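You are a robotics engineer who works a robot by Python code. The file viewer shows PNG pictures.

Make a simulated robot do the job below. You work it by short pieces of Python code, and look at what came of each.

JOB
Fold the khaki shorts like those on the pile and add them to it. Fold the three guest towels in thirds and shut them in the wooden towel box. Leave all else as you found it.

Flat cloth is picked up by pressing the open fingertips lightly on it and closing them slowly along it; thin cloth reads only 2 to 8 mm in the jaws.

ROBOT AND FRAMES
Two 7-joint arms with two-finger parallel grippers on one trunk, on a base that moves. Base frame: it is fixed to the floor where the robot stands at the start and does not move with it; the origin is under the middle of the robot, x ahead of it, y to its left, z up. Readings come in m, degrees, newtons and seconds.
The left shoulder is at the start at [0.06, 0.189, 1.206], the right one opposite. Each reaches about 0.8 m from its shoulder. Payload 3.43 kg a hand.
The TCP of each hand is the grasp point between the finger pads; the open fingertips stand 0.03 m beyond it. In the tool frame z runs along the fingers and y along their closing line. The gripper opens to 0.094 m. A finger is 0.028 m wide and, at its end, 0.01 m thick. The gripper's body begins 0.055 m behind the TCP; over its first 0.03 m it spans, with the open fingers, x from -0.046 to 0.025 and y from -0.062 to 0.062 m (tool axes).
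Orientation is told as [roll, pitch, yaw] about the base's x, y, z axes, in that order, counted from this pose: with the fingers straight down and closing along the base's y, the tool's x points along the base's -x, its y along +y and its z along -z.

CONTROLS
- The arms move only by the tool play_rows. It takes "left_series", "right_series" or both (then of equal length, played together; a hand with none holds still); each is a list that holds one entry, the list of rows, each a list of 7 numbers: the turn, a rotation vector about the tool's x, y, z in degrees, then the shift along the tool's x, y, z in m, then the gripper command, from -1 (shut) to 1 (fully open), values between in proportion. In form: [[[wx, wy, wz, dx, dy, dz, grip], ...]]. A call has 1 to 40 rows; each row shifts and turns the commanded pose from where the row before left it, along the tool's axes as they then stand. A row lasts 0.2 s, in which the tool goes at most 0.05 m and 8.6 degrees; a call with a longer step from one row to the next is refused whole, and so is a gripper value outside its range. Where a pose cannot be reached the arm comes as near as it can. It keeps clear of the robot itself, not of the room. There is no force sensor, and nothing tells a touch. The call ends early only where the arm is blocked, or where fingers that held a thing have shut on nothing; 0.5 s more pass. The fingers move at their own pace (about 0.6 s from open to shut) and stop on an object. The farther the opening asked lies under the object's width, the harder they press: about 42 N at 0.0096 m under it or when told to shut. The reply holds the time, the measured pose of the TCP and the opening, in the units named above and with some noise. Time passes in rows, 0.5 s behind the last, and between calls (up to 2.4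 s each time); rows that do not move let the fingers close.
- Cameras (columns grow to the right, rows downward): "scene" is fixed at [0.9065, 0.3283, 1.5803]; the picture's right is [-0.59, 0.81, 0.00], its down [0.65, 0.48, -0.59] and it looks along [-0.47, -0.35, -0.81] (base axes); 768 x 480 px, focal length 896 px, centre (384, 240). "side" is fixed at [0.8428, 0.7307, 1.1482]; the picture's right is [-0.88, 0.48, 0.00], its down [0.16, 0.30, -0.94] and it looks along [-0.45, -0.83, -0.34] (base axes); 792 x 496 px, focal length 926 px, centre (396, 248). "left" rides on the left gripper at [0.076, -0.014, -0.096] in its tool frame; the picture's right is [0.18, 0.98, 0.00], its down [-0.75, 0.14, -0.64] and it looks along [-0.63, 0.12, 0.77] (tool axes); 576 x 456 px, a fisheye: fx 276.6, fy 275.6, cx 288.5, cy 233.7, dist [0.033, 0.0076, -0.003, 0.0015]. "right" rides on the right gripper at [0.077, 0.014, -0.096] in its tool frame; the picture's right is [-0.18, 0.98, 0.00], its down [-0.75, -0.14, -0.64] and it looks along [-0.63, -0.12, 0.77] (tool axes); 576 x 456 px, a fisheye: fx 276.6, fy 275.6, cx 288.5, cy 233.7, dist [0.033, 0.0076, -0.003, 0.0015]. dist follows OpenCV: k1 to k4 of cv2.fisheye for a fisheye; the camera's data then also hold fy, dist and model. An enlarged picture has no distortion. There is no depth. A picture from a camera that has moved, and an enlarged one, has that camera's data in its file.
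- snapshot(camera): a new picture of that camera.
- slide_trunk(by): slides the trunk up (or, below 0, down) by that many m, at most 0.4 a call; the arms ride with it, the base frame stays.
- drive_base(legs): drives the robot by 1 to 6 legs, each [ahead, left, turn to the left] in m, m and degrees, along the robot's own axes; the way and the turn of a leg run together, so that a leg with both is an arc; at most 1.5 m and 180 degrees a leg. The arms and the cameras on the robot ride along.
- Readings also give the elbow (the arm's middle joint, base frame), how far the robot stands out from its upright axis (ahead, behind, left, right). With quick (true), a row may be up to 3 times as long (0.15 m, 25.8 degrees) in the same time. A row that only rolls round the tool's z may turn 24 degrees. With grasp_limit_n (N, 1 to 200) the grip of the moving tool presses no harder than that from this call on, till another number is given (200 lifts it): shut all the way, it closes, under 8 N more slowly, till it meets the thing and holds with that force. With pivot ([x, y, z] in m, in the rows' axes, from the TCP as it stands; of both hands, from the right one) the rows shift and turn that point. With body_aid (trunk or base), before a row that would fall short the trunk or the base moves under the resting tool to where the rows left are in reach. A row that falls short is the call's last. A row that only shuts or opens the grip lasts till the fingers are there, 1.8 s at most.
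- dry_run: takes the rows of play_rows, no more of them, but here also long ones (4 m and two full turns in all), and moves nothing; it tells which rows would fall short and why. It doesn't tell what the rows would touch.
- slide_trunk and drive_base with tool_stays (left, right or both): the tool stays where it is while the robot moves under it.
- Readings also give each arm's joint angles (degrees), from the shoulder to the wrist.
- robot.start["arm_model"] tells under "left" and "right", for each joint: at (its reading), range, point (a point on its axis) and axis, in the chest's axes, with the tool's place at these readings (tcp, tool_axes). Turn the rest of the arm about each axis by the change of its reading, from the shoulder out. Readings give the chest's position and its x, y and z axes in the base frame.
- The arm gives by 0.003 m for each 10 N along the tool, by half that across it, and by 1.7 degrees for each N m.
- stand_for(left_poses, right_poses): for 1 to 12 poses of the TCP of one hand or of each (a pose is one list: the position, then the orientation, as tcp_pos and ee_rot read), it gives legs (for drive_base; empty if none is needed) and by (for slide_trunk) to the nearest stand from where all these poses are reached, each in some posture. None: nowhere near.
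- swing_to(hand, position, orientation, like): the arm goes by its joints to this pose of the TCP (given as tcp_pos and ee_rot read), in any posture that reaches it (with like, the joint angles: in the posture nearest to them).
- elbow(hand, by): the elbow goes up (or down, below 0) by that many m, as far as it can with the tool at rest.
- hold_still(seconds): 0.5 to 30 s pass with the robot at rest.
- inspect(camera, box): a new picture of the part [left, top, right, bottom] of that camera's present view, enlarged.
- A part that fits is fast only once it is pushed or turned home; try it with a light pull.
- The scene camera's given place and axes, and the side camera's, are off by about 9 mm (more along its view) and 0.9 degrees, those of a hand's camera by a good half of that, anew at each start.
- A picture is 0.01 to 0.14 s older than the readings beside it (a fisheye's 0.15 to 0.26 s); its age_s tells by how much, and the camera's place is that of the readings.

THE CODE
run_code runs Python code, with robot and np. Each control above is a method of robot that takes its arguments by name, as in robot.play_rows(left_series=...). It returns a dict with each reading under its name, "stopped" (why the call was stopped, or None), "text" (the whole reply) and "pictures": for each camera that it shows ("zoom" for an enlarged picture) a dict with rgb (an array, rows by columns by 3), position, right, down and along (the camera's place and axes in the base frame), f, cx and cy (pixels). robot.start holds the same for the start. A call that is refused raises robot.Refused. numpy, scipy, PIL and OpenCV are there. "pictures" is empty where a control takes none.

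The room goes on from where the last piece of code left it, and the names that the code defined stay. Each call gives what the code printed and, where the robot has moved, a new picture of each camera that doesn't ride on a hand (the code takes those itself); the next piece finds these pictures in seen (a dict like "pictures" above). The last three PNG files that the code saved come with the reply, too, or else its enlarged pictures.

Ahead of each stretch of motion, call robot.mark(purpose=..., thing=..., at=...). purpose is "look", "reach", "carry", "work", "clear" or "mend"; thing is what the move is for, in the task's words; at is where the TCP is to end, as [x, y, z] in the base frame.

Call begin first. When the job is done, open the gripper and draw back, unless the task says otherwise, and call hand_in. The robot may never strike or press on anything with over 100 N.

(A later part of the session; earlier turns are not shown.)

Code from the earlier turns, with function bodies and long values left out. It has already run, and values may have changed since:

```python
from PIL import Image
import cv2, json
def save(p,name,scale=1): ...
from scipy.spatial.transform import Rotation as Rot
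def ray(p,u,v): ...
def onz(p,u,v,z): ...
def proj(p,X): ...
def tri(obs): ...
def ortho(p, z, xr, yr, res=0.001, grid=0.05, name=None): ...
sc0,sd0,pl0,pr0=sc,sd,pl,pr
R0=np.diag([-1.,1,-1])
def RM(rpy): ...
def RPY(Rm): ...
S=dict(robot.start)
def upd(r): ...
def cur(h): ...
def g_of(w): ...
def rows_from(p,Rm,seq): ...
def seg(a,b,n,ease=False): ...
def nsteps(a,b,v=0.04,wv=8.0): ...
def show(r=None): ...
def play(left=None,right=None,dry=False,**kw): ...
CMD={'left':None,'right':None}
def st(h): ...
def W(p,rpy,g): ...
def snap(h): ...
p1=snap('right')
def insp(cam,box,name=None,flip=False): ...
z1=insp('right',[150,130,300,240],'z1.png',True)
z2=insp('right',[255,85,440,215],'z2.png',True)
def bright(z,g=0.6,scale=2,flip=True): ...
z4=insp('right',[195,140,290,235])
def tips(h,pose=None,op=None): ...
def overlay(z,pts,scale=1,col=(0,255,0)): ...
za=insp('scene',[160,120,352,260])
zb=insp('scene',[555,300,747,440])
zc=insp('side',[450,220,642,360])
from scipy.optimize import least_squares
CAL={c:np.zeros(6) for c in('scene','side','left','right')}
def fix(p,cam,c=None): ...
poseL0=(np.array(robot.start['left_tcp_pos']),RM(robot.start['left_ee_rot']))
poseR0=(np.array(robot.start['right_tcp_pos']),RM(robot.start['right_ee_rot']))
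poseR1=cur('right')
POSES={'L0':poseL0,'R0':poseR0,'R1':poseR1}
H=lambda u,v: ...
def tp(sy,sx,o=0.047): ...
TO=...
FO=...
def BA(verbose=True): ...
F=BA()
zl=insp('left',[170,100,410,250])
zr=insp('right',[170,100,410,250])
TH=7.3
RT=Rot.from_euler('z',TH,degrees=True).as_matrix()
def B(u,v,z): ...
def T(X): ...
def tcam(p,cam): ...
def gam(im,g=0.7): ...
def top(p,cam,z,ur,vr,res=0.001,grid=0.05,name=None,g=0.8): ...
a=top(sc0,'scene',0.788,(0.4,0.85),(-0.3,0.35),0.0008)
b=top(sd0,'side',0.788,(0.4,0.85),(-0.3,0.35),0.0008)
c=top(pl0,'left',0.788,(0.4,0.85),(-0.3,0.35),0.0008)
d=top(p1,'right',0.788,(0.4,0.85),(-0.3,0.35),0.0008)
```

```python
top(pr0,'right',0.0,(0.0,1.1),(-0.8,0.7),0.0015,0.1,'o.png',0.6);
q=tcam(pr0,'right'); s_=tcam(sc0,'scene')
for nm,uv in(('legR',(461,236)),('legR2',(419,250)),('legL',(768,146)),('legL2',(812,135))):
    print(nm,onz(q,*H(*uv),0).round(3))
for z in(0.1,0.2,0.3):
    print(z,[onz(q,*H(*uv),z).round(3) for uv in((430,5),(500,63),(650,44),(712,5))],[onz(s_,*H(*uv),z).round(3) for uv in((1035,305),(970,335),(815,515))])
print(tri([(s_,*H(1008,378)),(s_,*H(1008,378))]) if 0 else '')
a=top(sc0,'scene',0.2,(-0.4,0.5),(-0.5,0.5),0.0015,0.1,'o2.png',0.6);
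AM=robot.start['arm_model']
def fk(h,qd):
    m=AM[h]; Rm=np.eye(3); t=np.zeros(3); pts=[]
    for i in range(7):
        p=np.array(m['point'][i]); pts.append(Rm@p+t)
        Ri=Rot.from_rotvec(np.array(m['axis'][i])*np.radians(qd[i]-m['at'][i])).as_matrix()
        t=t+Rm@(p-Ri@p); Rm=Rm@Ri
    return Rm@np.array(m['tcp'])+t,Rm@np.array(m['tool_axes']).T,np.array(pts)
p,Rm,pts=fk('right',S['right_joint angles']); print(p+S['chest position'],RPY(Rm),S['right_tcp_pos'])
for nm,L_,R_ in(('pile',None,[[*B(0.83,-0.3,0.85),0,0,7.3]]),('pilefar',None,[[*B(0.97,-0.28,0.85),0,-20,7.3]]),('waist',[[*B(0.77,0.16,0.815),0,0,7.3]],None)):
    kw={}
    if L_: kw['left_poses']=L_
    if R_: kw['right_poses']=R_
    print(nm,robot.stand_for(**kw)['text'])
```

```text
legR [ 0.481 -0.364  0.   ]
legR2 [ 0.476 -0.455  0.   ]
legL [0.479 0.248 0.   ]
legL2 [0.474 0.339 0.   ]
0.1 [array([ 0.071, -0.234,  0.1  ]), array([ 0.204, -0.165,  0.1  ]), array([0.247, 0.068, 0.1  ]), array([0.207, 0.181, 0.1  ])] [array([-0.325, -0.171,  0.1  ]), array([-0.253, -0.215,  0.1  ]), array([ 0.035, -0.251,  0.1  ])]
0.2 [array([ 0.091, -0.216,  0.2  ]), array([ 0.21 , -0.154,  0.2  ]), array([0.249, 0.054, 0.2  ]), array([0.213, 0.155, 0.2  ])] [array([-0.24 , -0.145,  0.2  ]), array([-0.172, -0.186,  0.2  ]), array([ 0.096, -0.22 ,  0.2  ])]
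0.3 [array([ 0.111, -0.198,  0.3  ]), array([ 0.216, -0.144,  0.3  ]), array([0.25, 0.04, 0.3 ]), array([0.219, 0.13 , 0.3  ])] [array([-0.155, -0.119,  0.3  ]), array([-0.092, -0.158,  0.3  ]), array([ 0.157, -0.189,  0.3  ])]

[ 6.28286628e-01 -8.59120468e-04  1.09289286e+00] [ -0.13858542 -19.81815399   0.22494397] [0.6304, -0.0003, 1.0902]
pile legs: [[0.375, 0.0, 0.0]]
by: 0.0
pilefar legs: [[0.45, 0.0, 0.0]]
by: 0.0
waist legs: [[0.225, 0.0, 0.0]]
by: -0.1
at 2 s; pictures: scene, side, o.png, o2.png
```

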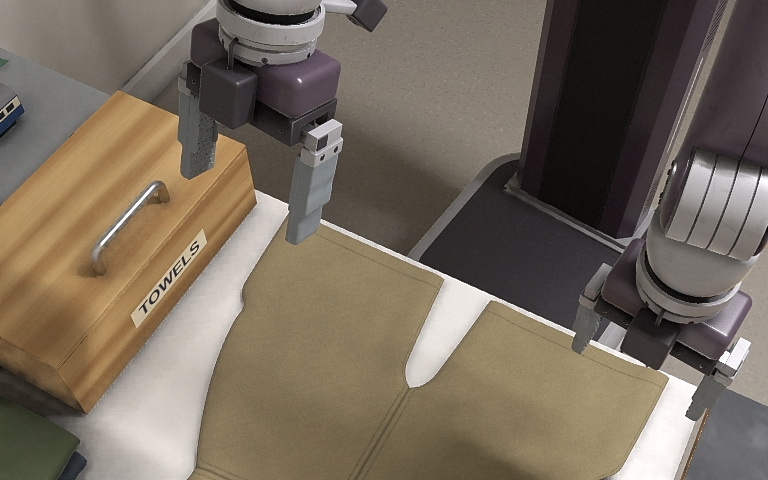

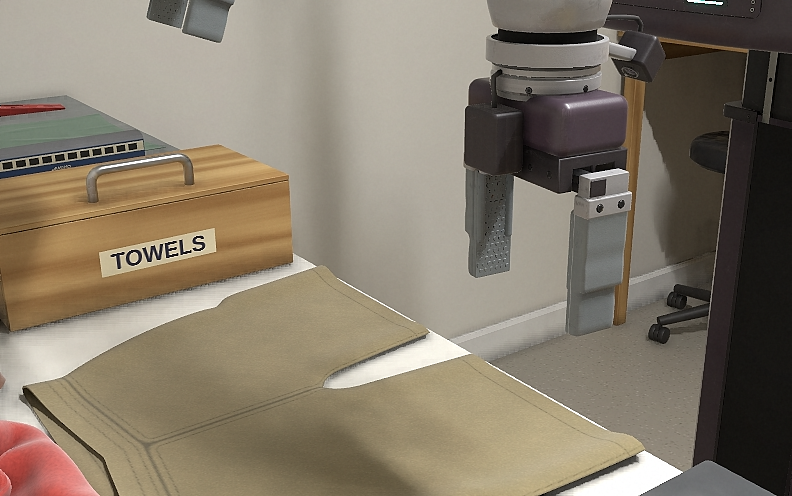

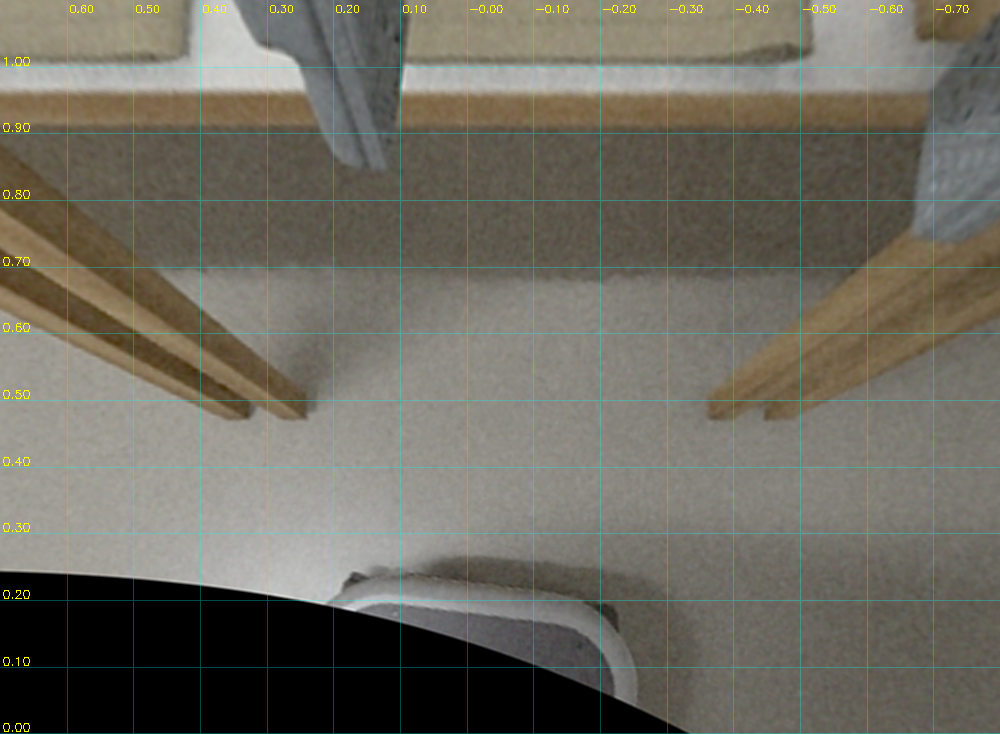

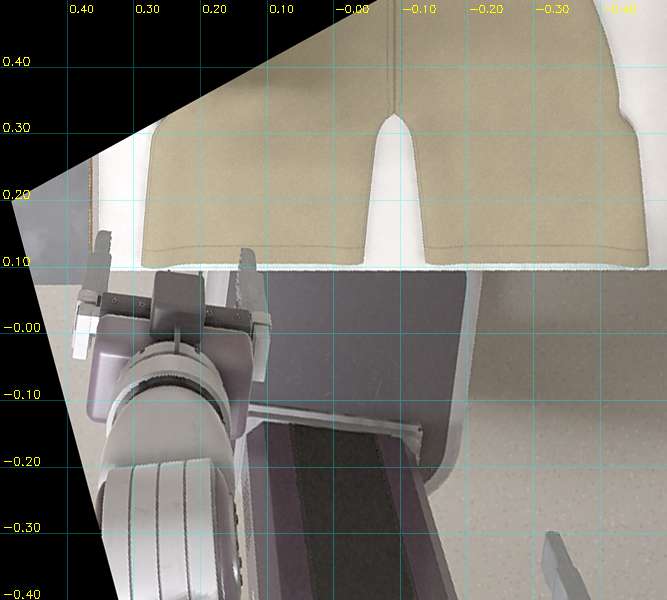

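```python
z=insp('scene',[0,390,128,480]); bright(z,0.55,2,False).save('z1.png')
z=insp('right',[205,135,265,195]); bright(z,0.5).save('z2.png')
z=insp('left',[0,255,90,345]); bright(z,0.5).save('z3.png')
```

```text
at 2 s; pictures: z1.png, z2.png, z3.png
```

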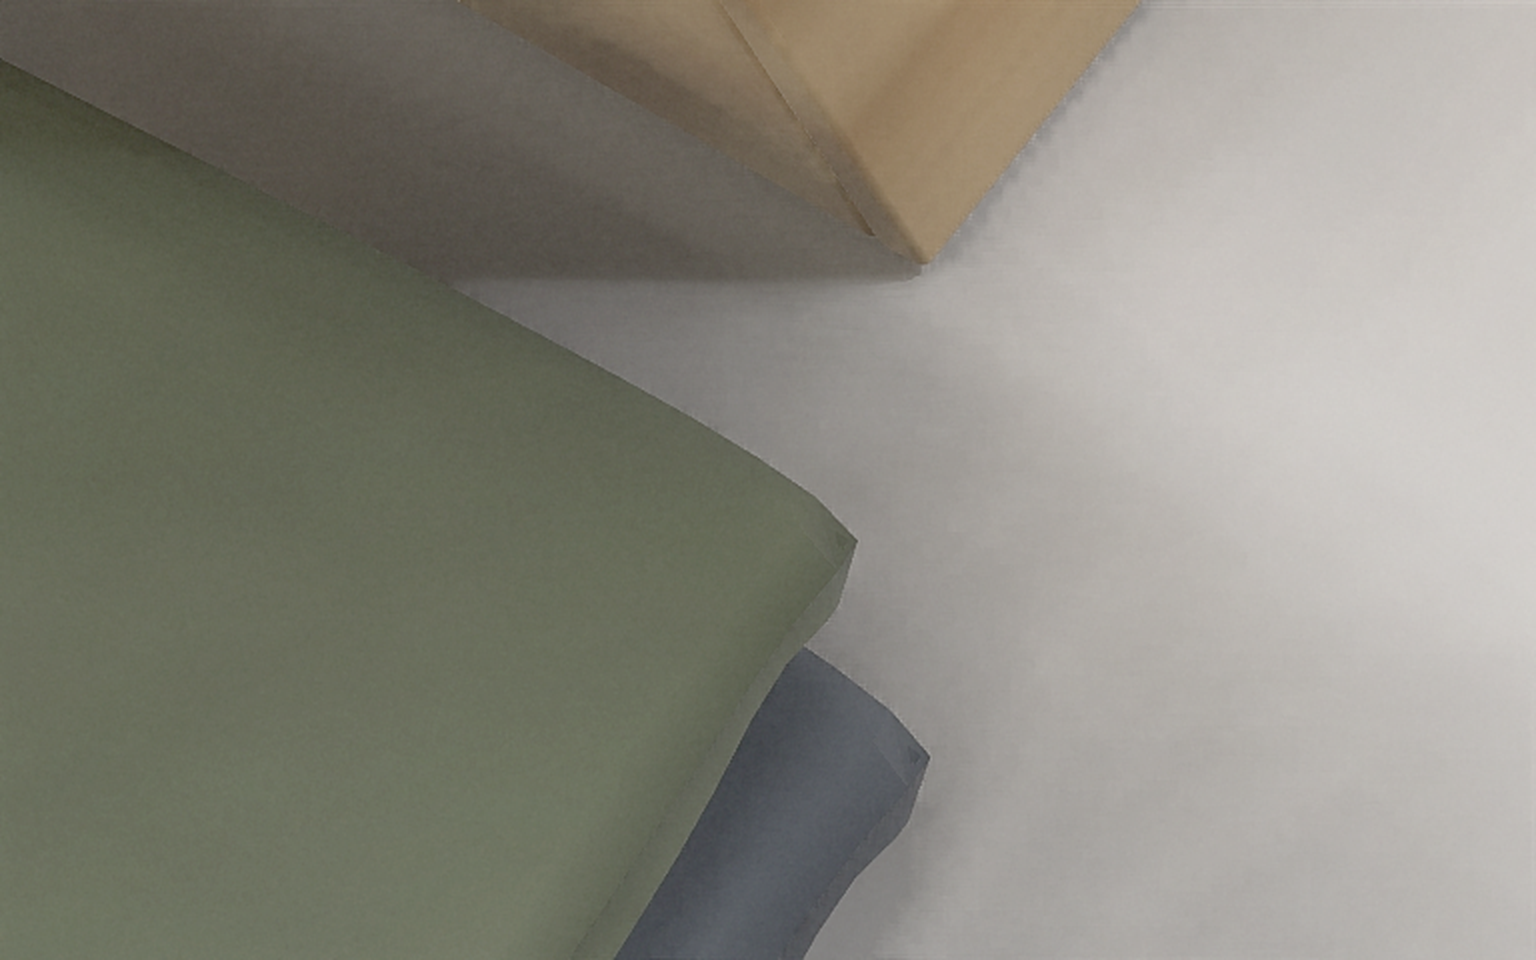

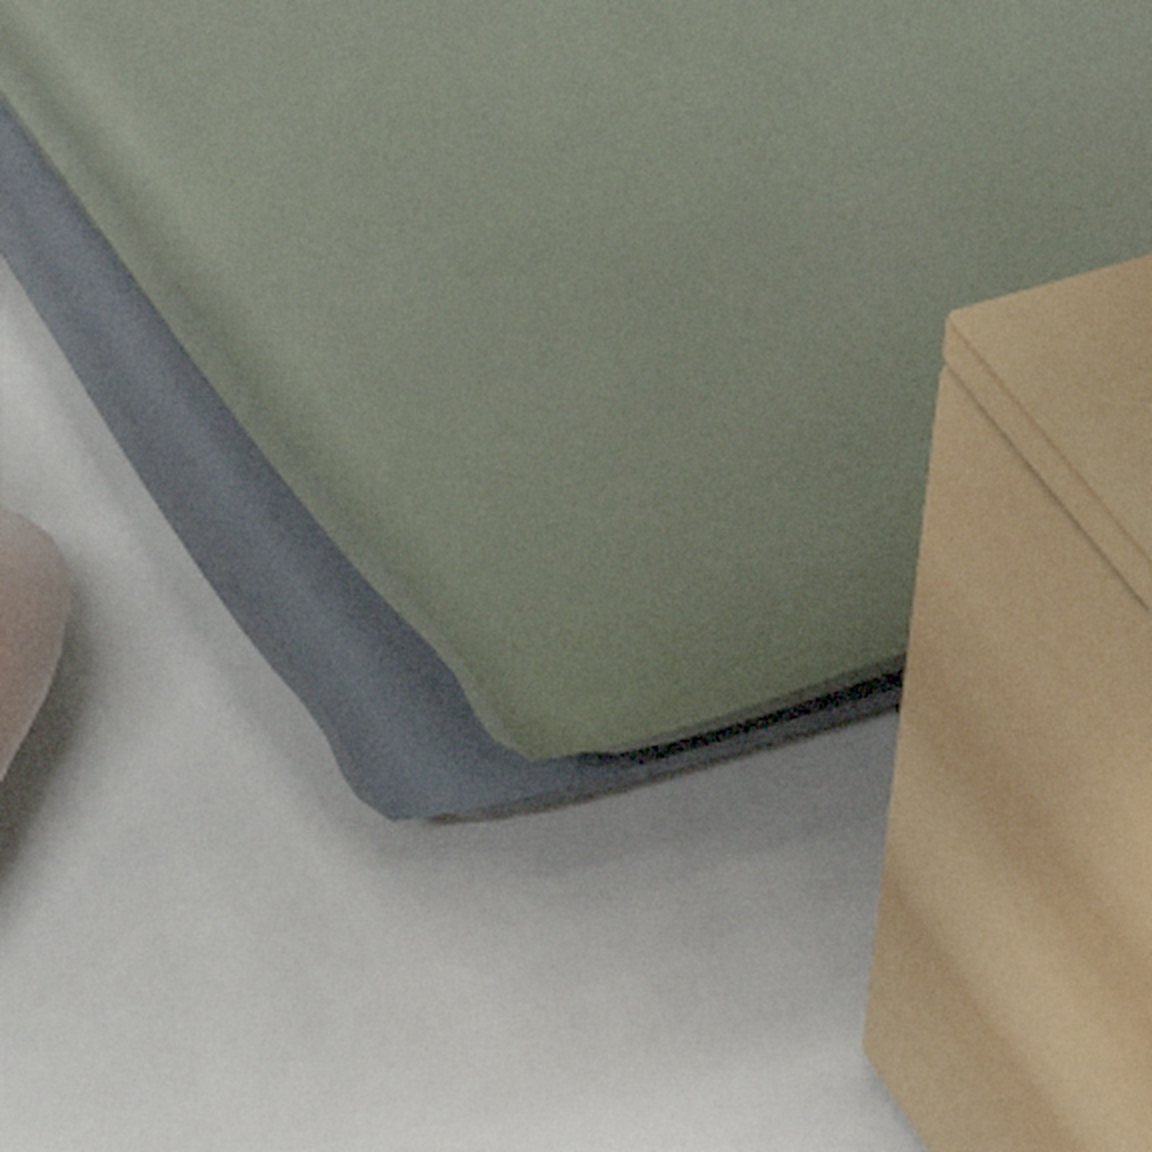

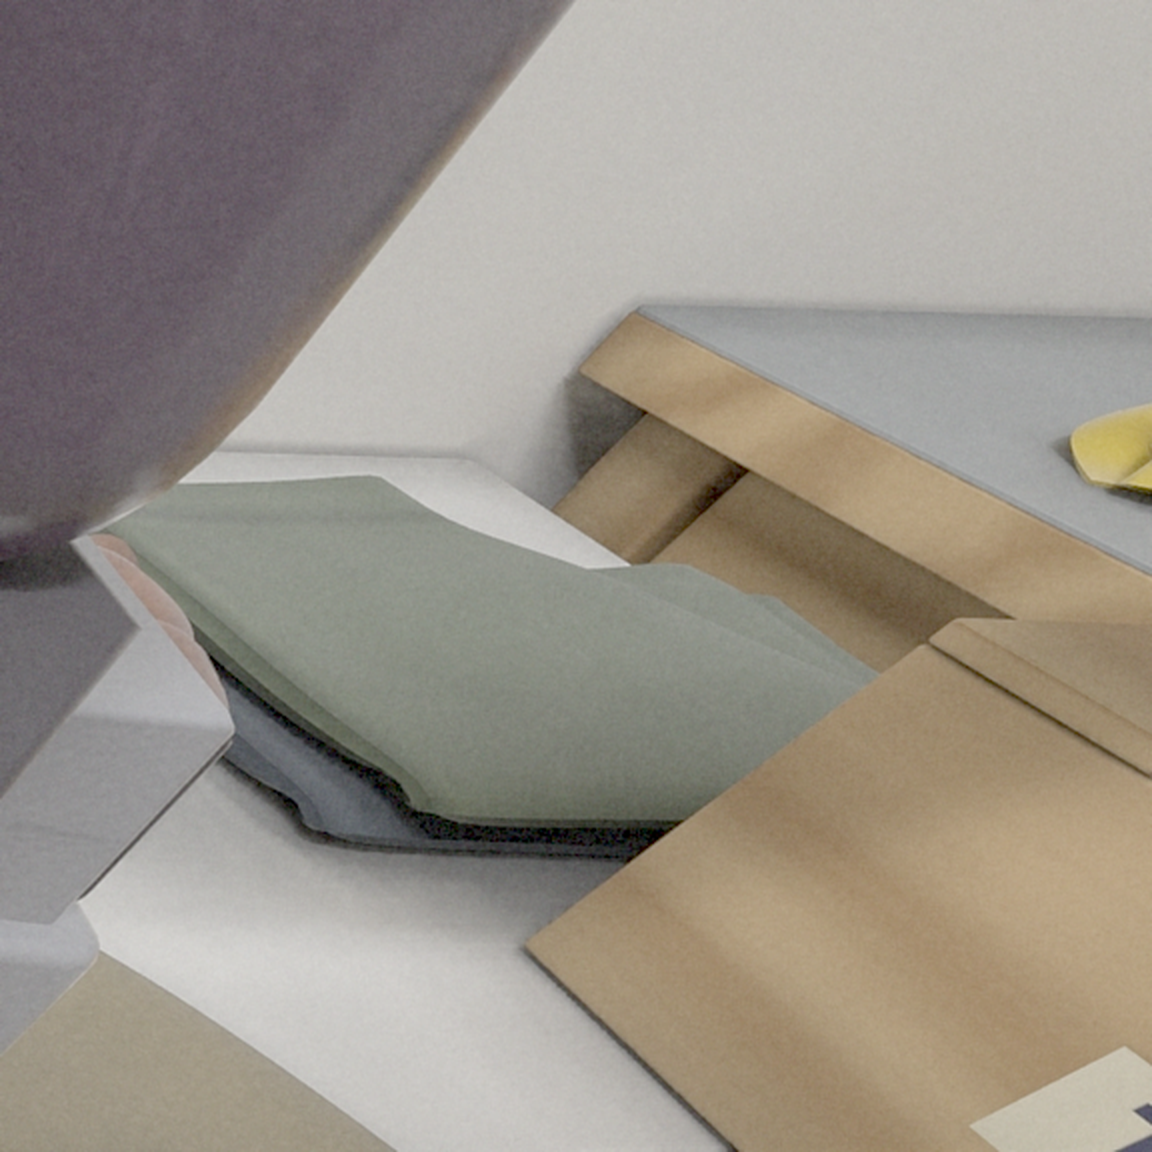

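```python
zL=tcam(z,'left'); zR=tcam(z4,'right'); zS=tcam(insp('scene',[0,390,128,480]),'scene')
Fl=lambda u,v:(575-H(u,v)[0],575-H(u,v)[1])
print('waistR',tri([(zL,*Fl(378,477)),(zR,*Fl(680,99))]))
print('hiphem',tri([(zL,*Fl(587,569)),(zR,*Fl(948,228))]))
print('greenNL',tri([(zL,*Fl(432,815)),(zR,*Fl(625,963)),(zS,*H(857,541))]))
print('blueNL',tri([(zL,*Fl(320,838)),(zR,*Fl(530,1007)),(zS,*H(929,756))]))
for zz in(0.80,0.81): print(zz,'hem',onz(zL,*Fl(688,565),zz).round(3),onz(zL,*Fl(775,600),zz).round(3),'waistL',onz(zR,*Fl(105,255),zz).round(3))
print('table far right',onz(zL,*Fl(472,460),0.783))
a=ortho(dict(zL,rgb=gam(zL['rgb'],.5)),0.808,(0.74,1.06),(-0.46,-0.14),0.0005); b=ortho(dict(tcam(z1,'right'),rgb=gam(z1['rgb'],.5)),0.808,(0.74,1.06),(-0.46,-0.14),0.0005)
Image.fromarray(np.hstack([a,b])).save('o.png')
```

```text
waistR (array([ 1.0076, -0.3221,  0.798 ]), [0.0017, 0.0017])
hiphem (array([ 0.9398, -0.3442,  0.8016]), [0.0033, 0.0033])
greenNL (array([ 0.794 , -0.1992,  0.806 ]), [0.0045, 0.0049, 0.0031])
blueNL (array([ 0.8037, -0.1893,  0.7896]), [0.0051, 0.0056, 0.0035])
0.8 hem [ 0.942 -0.381  0.8  ] [ 0.92  -0.393  0.8  ] waistL [ 1.    -0.192  0.8  ]
0.81 hem [ 0.922 -0.356  0.81 ] [ 0.902 -0.367  0.81 ] waistL [ 0.987 -0.188  0.81 ]
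table far right [ 1.05391613 -0.40167516  0.783     ]
at 2 s; pictures: o.png
```

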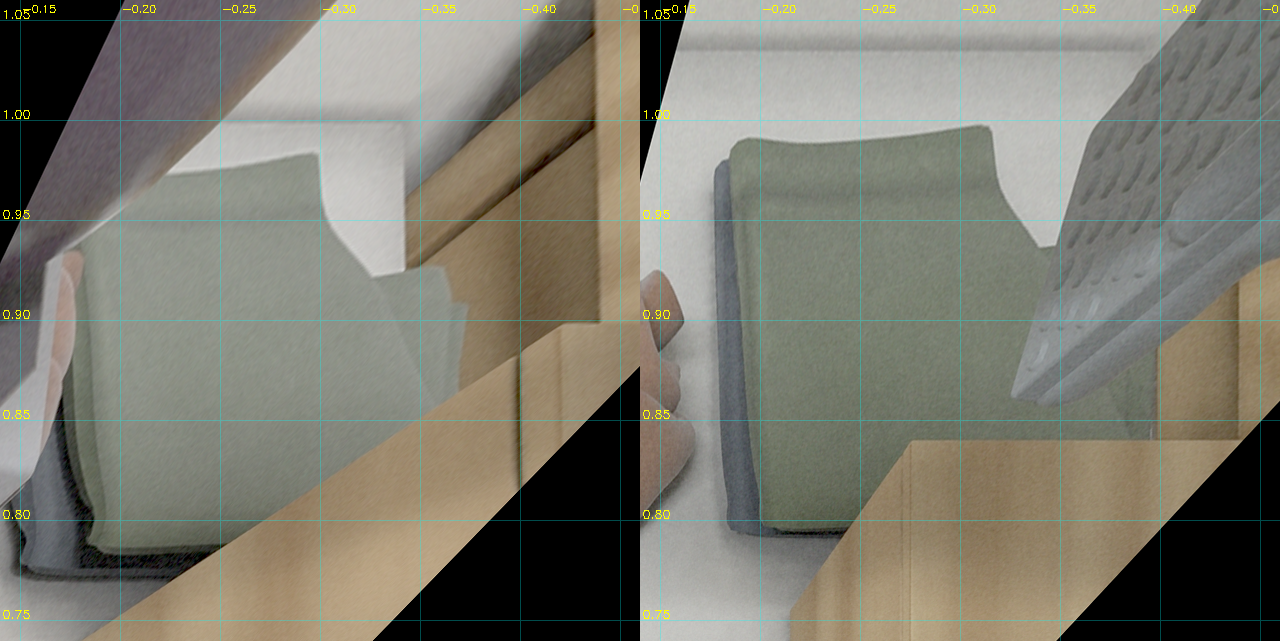

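```python
def chest_from(base,zc=1.205):
    # base=(u,v,phi) in table frame -> chest pos, rot in base frame
    return B(base[0],base[1],zc),Rot.from_euler('z',TH+base[2],degrees=True).as_matrix()
def ik(h,p,Rm,chest,q0=None,marg=4):
    c,C=chest; pl_=C.T@(p-c); Rl=C.T@Rm
    rg=np.array(AM[h]['range']); lo=rg[:,0]+marg; hi=rg[:,1]-marg
    q0=np.clip(np.array(AM[h]['at'] if q0 is None else q0,float),lo+.1,hi-.1)
    def f(q):
        a,A,_=fk(h,q)
        return np.concatenate([(a-pl_)*1000,Rot.from_matrix(Rl.T@A).as_rotvec(degrees=True)*3,(q-q0)*0.01])
    o=least_squares(f,q0,bounds=(lo,hi),max_nfev=60)
    a,A,pts=fk(h,o.x); pts=np.vstack([pts,a])@C.T+c
    return o.x,float(np.linalg.norm(o.fun[:6])),pts
def armdist(a,b):
    def dense(p):
        k=[p[1],p[2],p[3],p[5],p[7]]
        return np.vstack([np.linspace(k[i],k[i+1],10) for i in range(4)])
    A,Bb=dense(a),dense(b)
    return np.linalg.norm(A[:,None]-Bb[None],axis=-1).min()
def TR(roll=0,pitch=0,yaw=0):
    "orientation in table frame: yaw about vertical first, then pitch about v, roll about u"
    return RT@Rot.from_euler('x',roll,degrees=True).as_matrix()@Rot.from_euler('y',pitch,degrees=True).as_matrix()@Rot.from_euler('z',yaw,degrees=True).as_matrix()@R0
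def TP(u,v,z,Rm,g=None):
    "pose with the fingertip centre at (u,v,z)"
    return (B(u,v,z)-Rm[:,2]*0.03,Rm,g)
res_=[]
for bu in(0.22,0.28,0.34):
  for bv in(-0.15,-0.08,0.0):
    for ph in(0,15,30):
      for zc in(1.2,):
        ch=chest_from((bu,bv,ph),zc); e=0;dm=[]
        for (pa,pb) in((TP(.478,.24,.785,TR()),TP(.768,.158,.785,TR())),(TP(.478,.04,.97,TR()),TP(.768,.04,.90,TR())),(TP(.478,-.14,.795,TR()),TP(.768,-.06,.795,TR()))):
            ql,el,A=ik('left',pa[0],pa[1],ch); qr,er,Bq=ik('right',pb[0],pb[1],ch)
            e=max(e,el,er); dm.append(armdist(A,Bq))
        print(bu,bv,ph,zc,round(e,1),np.round(dm,3))
```

```text
0.22 -0.15 0 1.2 87.4 [0.265 0.178 0.07 ]
0.22 -0.15 15 1.2 54.9 [0.269 0.186 0.101]
0.22 -0.15 30 1.2 24.4 [0.273 0.199 0.117]
0.22 -0.08 0 1.2 54.9 [0.252 0.16  0.063]
0.22 -0.08 15 1.2 25.4 [0.257 0.175 0.09 ]
0.22 -0.08 30 1.2 0.0 [0.262 0.183 0.098]
0.22 0.0 0 1.2 25.3 [0.228 0.137 0.063]
0.22 0.0 15 1.2 0.0 [0.233 0.152 0.082]
0.22 0.0 30 1.2 0.0 [0.244 0.152 0.071]
0.28 -0.15 0 1.2 59.7 [0.261 0.194 0.057]
0.28 -0.15 15 1.2 31.0 [0.278 0.207 0.087]
0.28 -0.15 30 1.2 4.6 [0.281 0.221 0.107]
0.28 -0.08 0 1.2 28.4 [0.263 0.181 0.059]
0.28 -0.08 15 1.2 3.5 [0.264 0.193 0.087]
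0.28 -0.08 30 1.2 0.0 [0.268 0.201 0.09 ]
0.28 0.0 0 1.2 1.0 [0.232 0.156 0.065]
0.28 0.0 15 1.2 0.0 [0.229 0.169 0.074]
0.28 0.0 30 1.2 0.0 [0.238 0.161 0.054]
0.34 -0.15 0 1.2 36.2 [0.237 0.187 0.049]
0.34 -0.15 15 1.2 12.0 [0.286 0.229 0.076]
0.34 -0.15 30 1.2 0.0 [0.288 0.237 0.102]
0.34 -0.08 0 1.2 15.5 [0.25  0.184 0.06 ]
0.34 -0.08 15 1.2 0.0 [0.274 0.214 0.106]
0.34 -0.08 30 1.2 0.0 [0.273 0.216 0.094]
0.34 0.0 0 1.2 0.0 [0.246 0.174 0.052]
0.34 0.0 15 1.2 0.0 [0.227 0.181 0.066]
0.34 0.0 30 1.2 0.0 [0.227 0.169 0.054]
at 2 s; pictures: none, as the robot has not moved
```

```python
for base in((0.24,-0.08,20),(0.26,-0.08,20),(0.26,-0.1,25),(0.28,-0.08,20),(0.25,-0.1,30)):
    ch=chest_from(base,1.205); out=[]
    ql=None;qr=None
    for (pa,pb) in((TP(.476,.24,.783,TR()),TP(.768,.158,.783,TR())),(TP(.476,.28,.84,TR()),TP(.768,.20,.84,TR(10,-5))),(TP(.478,.08,.94,TR()),TP(.768,.08,.88,TR(15))),(TP(.478,-.10,.795,TR(0)),TP(.768,-.02,.795,TR(30))),(TP(.478,-.10,.795,TR(15)),TP(.768,-.02,.795,TR(35)))):
        ql,el,A=ik('left',pa[0],pa[1],ch,ql); qr,er,Bq=ik('right',pb[0],pb[1],ch,qr)
        out.append((round(el,1),round(er,1),round(armdist(A,Bq),3)))
    print(base,out)
print(TR(30)[:,2], T(TR(30)[:,2]))
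```

```text
(0.24, -0.08, 20) [(0.0, 9.5, np.float64(0.262)), (0.0, 0.0, np.float64(0.28)), (0.0, 0.0, np.float64(0.222)), (0.0, 0.0, np.float64(0.133)), (0.0, 0.0, np.float64(0.109))]
(0.26, -0.08, 20) [(0.0, 2.5, np.float64(0.264)), (0.0, 0.0, np.float64(0.282)), (0.0, 0.0, np.float64(0.222)), (0.0, 0.0, np.float64(0.136)), (0.0, 0.0, np.float64(0.097))]
(0.26, -0.1, 25) [(0.0, 1.2, np.float64(0.27)), (0.0, 0.0, np.float64(0.286)), (0.0, 0.0, np.float64(0.233)), (0.0, 0.0, np.float64(0.134)), (0.0, 0.0, np.float64(0.11))]
(0.28, -0.08, 20) [(0.0, 0.0, np.float64(0.266)), (0.0, 0.0, np.float64(0.284)), (0.0, 0.0, np.float64(0.228)), (0.0, 0.0, np.float64(0.142)), (0.0, 0.0, np.float64(0.096))]
(0.25, -0.1, 30) [(0.0, 0.0, np.float64(0.271)), (0.0, 0.0, np.float64(0.286)), (0.0, 0.0, np.float64(0.235)), (0.0, 0.0, np.float64(0.136)), (0.0, 0.0, np.float64(0.108))]
[-0.0635323   0.49594722 -0.8660254 ] [ 3.35509000e-18  5.00000000e-01 -8.66025404e-01]
at 2 s; pictures: none, as the robot has not moved
```

```python
def leg_to(u,v,phi):
    x,y,hd=S['robot x, y, heading']; t=B(u,v,0)[:2]-np.array([x,y]); a=np.radians(hd)
    d=np.array([[np.cos(a),np.sin(a)],[-np.sin(a),np.cos(a)]])@t
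    th=np.radians(TH+phi-hd)
    if abs(th)>1e-4:
        M=np.array([[np.sin(th),-(1-np.cos(th))],[1-np.cos(th),np.sin(th)]])/th; d=np.linalg.solve(M,d)
    return [float(d[0]),float(d[1]),float(np.degrees(th))]
def tip(h):
    p,Rm=cur(h); return T(p+Rm[:,2]*0.03)
def show():
    x,y,hd=S['robot x, y, heading']
    print('t',S['clock'],'stopped',S.get('stopped'),'base uv',T([x,y,0])[:2].round(3),round(hd-TH,1),'chest z',S['chest position'][2])
    for h in('left','right'):
        print(h,'tip',tip(h).round(4),'rpy',RPY(RT.T@cur(h)[1]).round(1),'open',S[h+'_opening'],'q',S[h+'_joint angles'])
def drive(u,v,phi,**kw):
    r=robot.drive_base(legs=[leg_to(u,v,phi)],**kw); upd(r); CMD['left']=CMD['right']=None
    if r['stopped']: print(r['text'])
    return r
print(leg_to(0.27,-0.08,23))
robot.mark(purpose='reach',thing='khaki shorts',at=B(0.85,0.166,1.09).tolist())
drive(0.27,-0.08,23,tool_stays='left'); show()
p2=snap('right'); save(p2,'r.png',2)
```

```text
[0.2597291870947435, -0.11678618476072884, 30.600000000000005]
t 8.4 stopped None base uv [ 0.266 -0.081] 23.1 chest z 1.2053
left tip [0.5388 0.2293 0.9171] rpy [ 0.2  0.  -7.3] open 0.094 q [-2.4, 28.7, 24.2, 116.5, -1.1, 10.4, -26.9]
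right tip [0.8562 0.1715 1.0626] rpy [ -0.1 -19.9  23.2] open 0.094 q [-20.7, 51.0, 3.5, 60.9, -9.6, 46.3, 26.1]
at 8 s; pictures: scene, side, r.png
```

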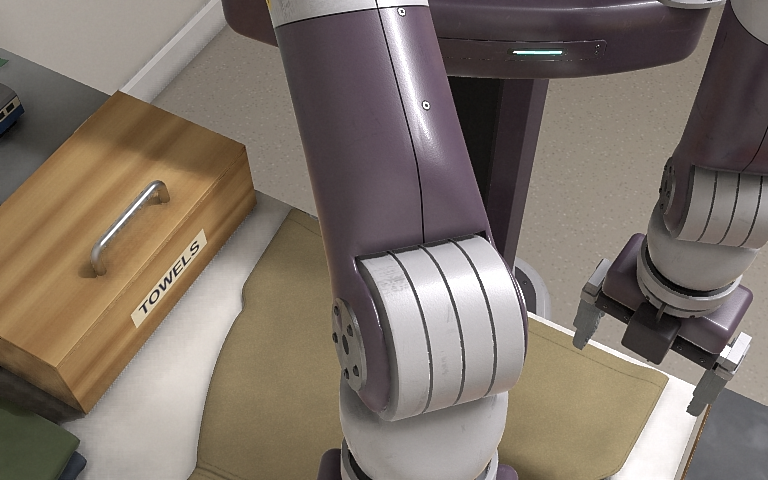

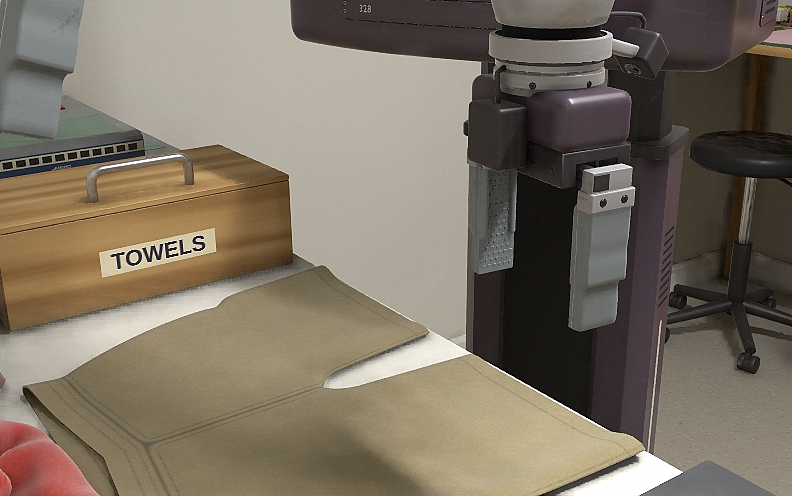

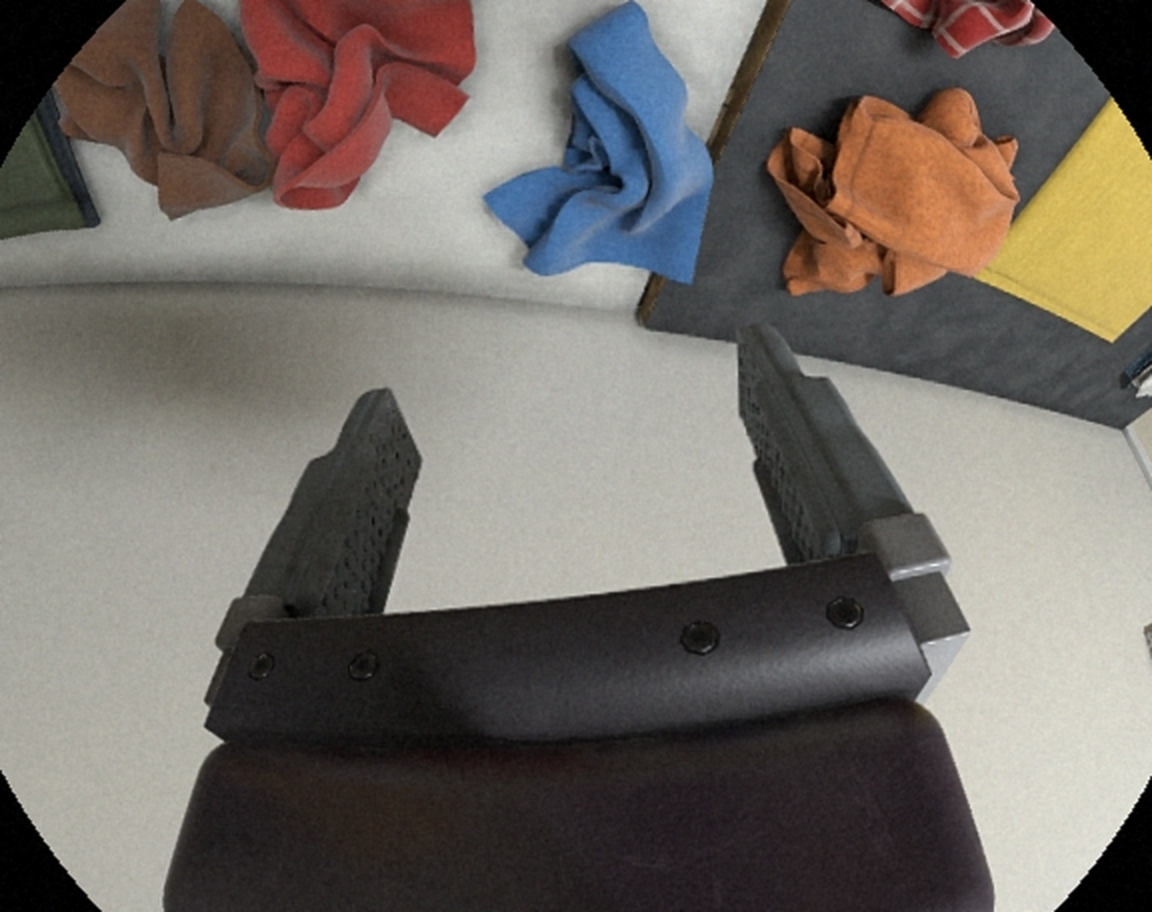

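```python
tw2={'blue':insp('right',[225,0,375,150]),'red':insp('right',[110,0,250,130]),'brown':insp('right',[20,0,160,130])}
def path(h,wps,v=0.04,wv=8.0):
    out=[];a=st(h)
    for w in wps:
        n=w[3] if len(w)>3 else None
        b=(w[0],w[1],a[2] if w[2] is None else w[2])
        out+=seg(a,b,n or nsteps(a,b,v,wv)); a=b
    return out
def N(w,n): return (*w,n)
g=g_of(0.048)
sl=path('left',[N(TP(0.476,0.240,0.815,TR(),g),8)])
sr=path('right',[N(TP(0.768,0.157,0.815,TR(),g),8)])
print(play(sl,sr,dry=True))
robot.mark(purpose='reach',thing='khaki shorts',at=sl[-1][0].tolist())
play(sl,sr); show()
pl=snap('left');pr=snap('right')
def marktips(im,h,ur,vr,res,col=(255,0,0)):
    t=tips(h)
    for sy in(-1,1):
        P=[T(t[(sy,sx,k)]) for sx,k in((-1,'i'),(1,'i'),(1,'o'),(-1,'o'))]
        cv2.polylines(im,[np.array([[(vr[1]-p[1])/res,(ur[1]-p[0])/res] for p in P]).round().astype(np.int32)],True,col,1)
    return im
def near(h,z=0.787,r=0.08,res=0.00025,p=None,grid=0.02):
    t=tip(h); ur=(t[0]-r,t[0]+r); vr=(t[1]-r,t[1]+r)
    return marktips(top(p or snap(h),h,z,ur,vr,res,grid),h,ur,vr,res)
Image.fromarray(np.hstack([near('left',0.790),near('right',0.790)])).save('o.png')
```

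```text
every row is in reach
t 11.5 stopped None base uv [ 0.266 -0.081] 23.1 chest z 1.2019
left tip [0.4758 0.2388 0.8161] rpy [ 0.   0.  -0.1] open 0.0475 q [4.8, 22.6, 64.3, 93.4, -2.3, -0.4, -25.6]
right tip [0.7669 0.1559 0.8156] rpy [0.1 0.1 0.1] open 0.0483 q [-23.0, 78.9, 3.0, 53.7, 0.2, 44.3, 45.8]
at 12 s; pictures: scene, side, o.png
```

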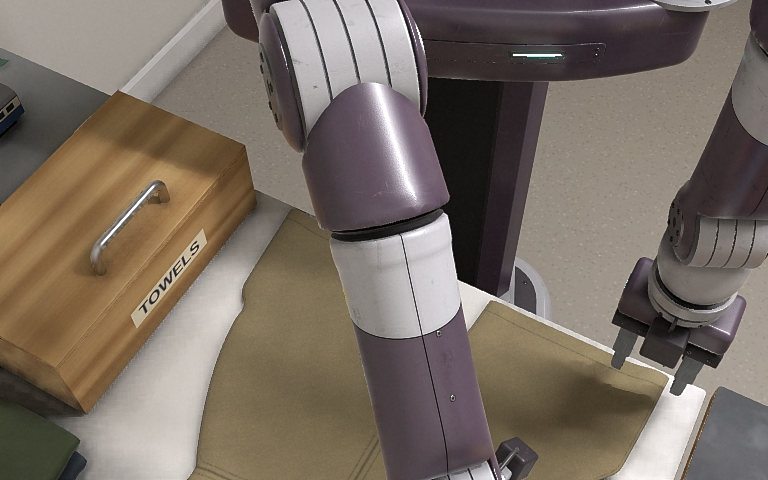

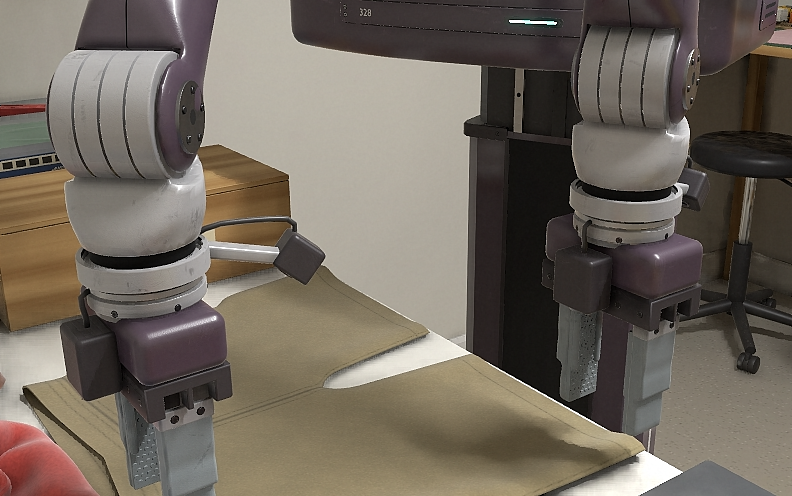

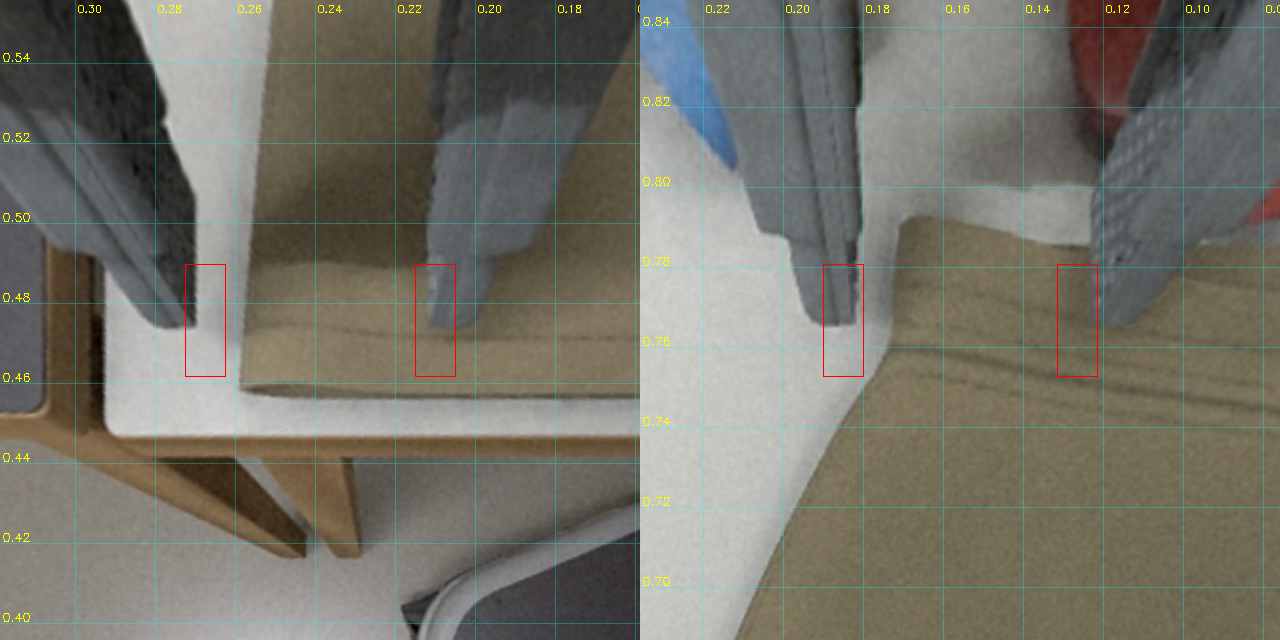

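```python
sl=path('left',[N(TP(0.475,0.2415,0.791,TR()),2),N(TP(0.475,0.2415,0.782,TR()),2)])
sr=path('right',[N(TP(0.770,0.158,0.791,TR()),2),N(TP(0.770,0.158,0.782,TR()),2)])
play(sl,sr); show()
za=insp('side',[540,370,700,470],'za.png')
Image.fromarray(np.hstack([near('left',0.785,0.06,0.0002),near('right',0.785,0.06,0.0002)])).save('o.png')
```

```text
t 12.6 stopped None base uv [ 0.266 -0.081] 23.1 chest z 1.2002
left tip [0.4744 0.2404 0.7834] rpy [-0.2 -0.1 -0.1] open 0.0475 q [5.3, 32.9, 59.8, 92.1, -1.7, -4.8, -26.8]
right tip [0.7692 0.1566 0.785 ] rpy [0.  0.1 0.1] open 0.0483 q [-22.9, 85.3, 1.7, 47.9, 0.1, 45.0, 45.8]
at 13 s; pictures: scene, side, za.png, o.png
```

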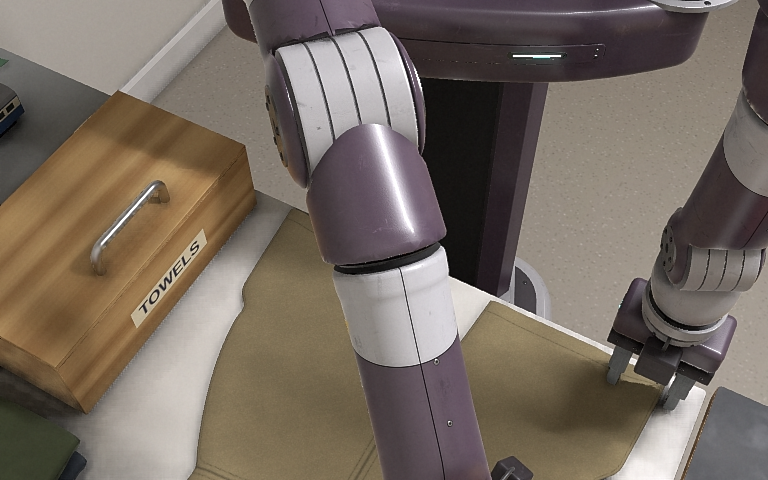

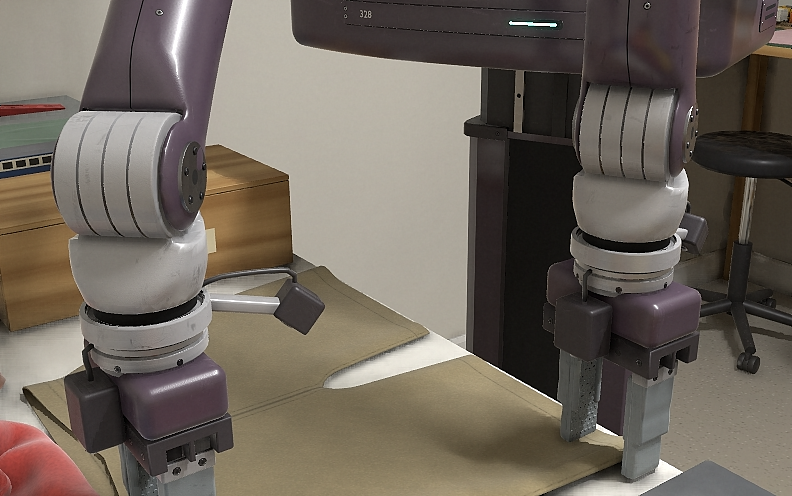

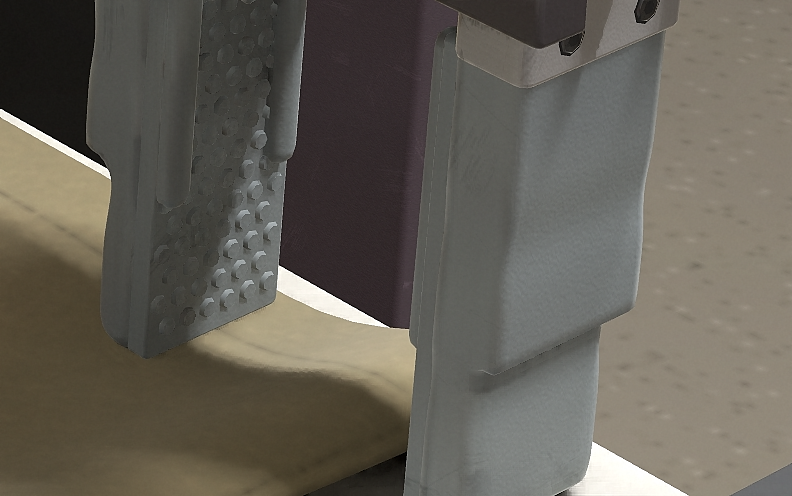

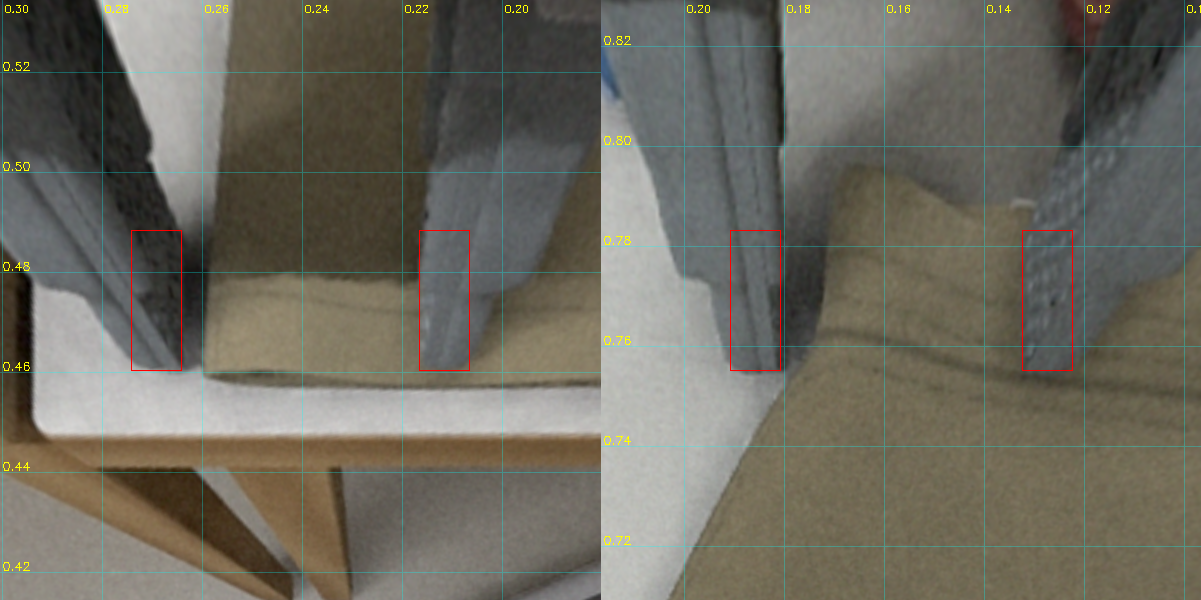

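```python
def close_rows(h,n=7,dz=0.0,shift=(0,0,0)):
    a=st(h); w0=(a[2]+1)/2*0.094
    return [(a[0]+RT@np.array(shift,float)*i/n+np.array([0,0,dz*i/n]),a[1],g_of(w0*(1-i/n))) for i in range(1,n+1)]+[(a[0]+RT@np.array(shift,float)+np.array([0,0,dz]),a[1],-1.0)]
play(path('left',[N(TP(0.475,0.2415,0.779,TR()),1)])); show()
```

```text
!! left off by [-0.0009 -0.0006  0.004 ]
t 13.3 stopped None base uv [ 0.266 -0.081] 23.1 chest z 1.2005
left tip [0.4741 0.2408 0.783 ] rpy [-0.4  0.   0. ] open 0.0478 q [5.7, 33.2, 59.5, 92.0, -4.6, -4.5, -24.2]
right tip [0.7691 0.1565 0.7849] rpy [0.  0.1 0.1] open 0.0483 q [-22.9, 85.6, 1.6, 47.6, 0.1, 45.3, 45.9]
at 13 s; pictures: scene, side
```

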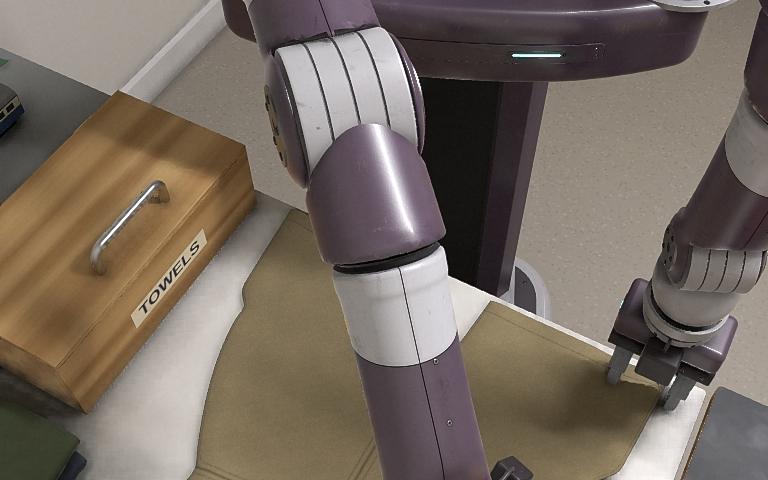

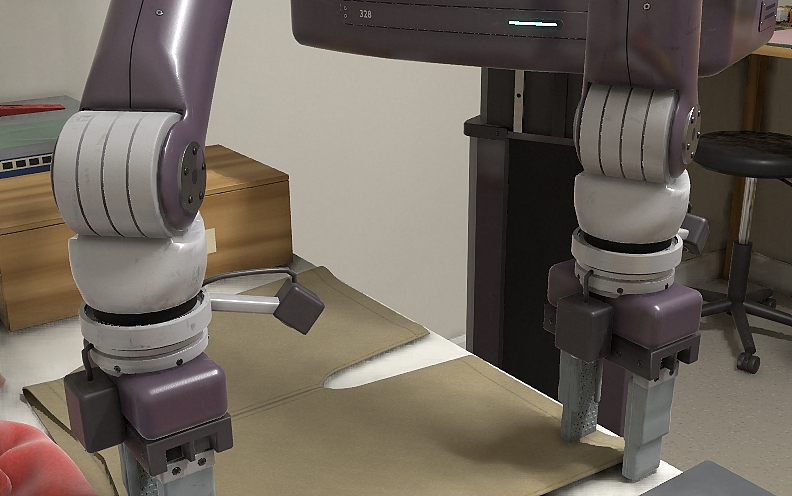

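```python
robot.mark(purpose='work',thing='khaki shorts',at=st('left')[0].tolist())
play(close_rows('left',7,0.0015),close_rows('right',7,0.0)); show()
zl=insp('left',[200,90,380,270]); zr=insp('right',[200,90,380,270])
Image.fromarray(np.hstack([gam(zl['rgb'])[::-1,::-1],gam(zr['rgb'])[::-1,::-1]])).save('o.png')
za=insp('side',[540,390,700,490],'za.png')
```

```text
t 35.1 stopped None base uv [ 0.266 -0.081] 23.1 chest z 1.2004
left tip [0.4747 0.2407 0.7834] rpy [-0.1 -0.1  0.1] open 0.0035 q [5.4, 31.6, 61.9, 90.3, -2.2, -4.0, -26.2]
right tip [0.7686 0.1567 0.7854] rpy [-0.1  0.1 -0.1] open 0.0076 q [-23.0, 85.4, 1.6, 47.7, 0.0, 45.4, 46.1]
at 35 s; pictures: scene, side, o.png, za.png
```

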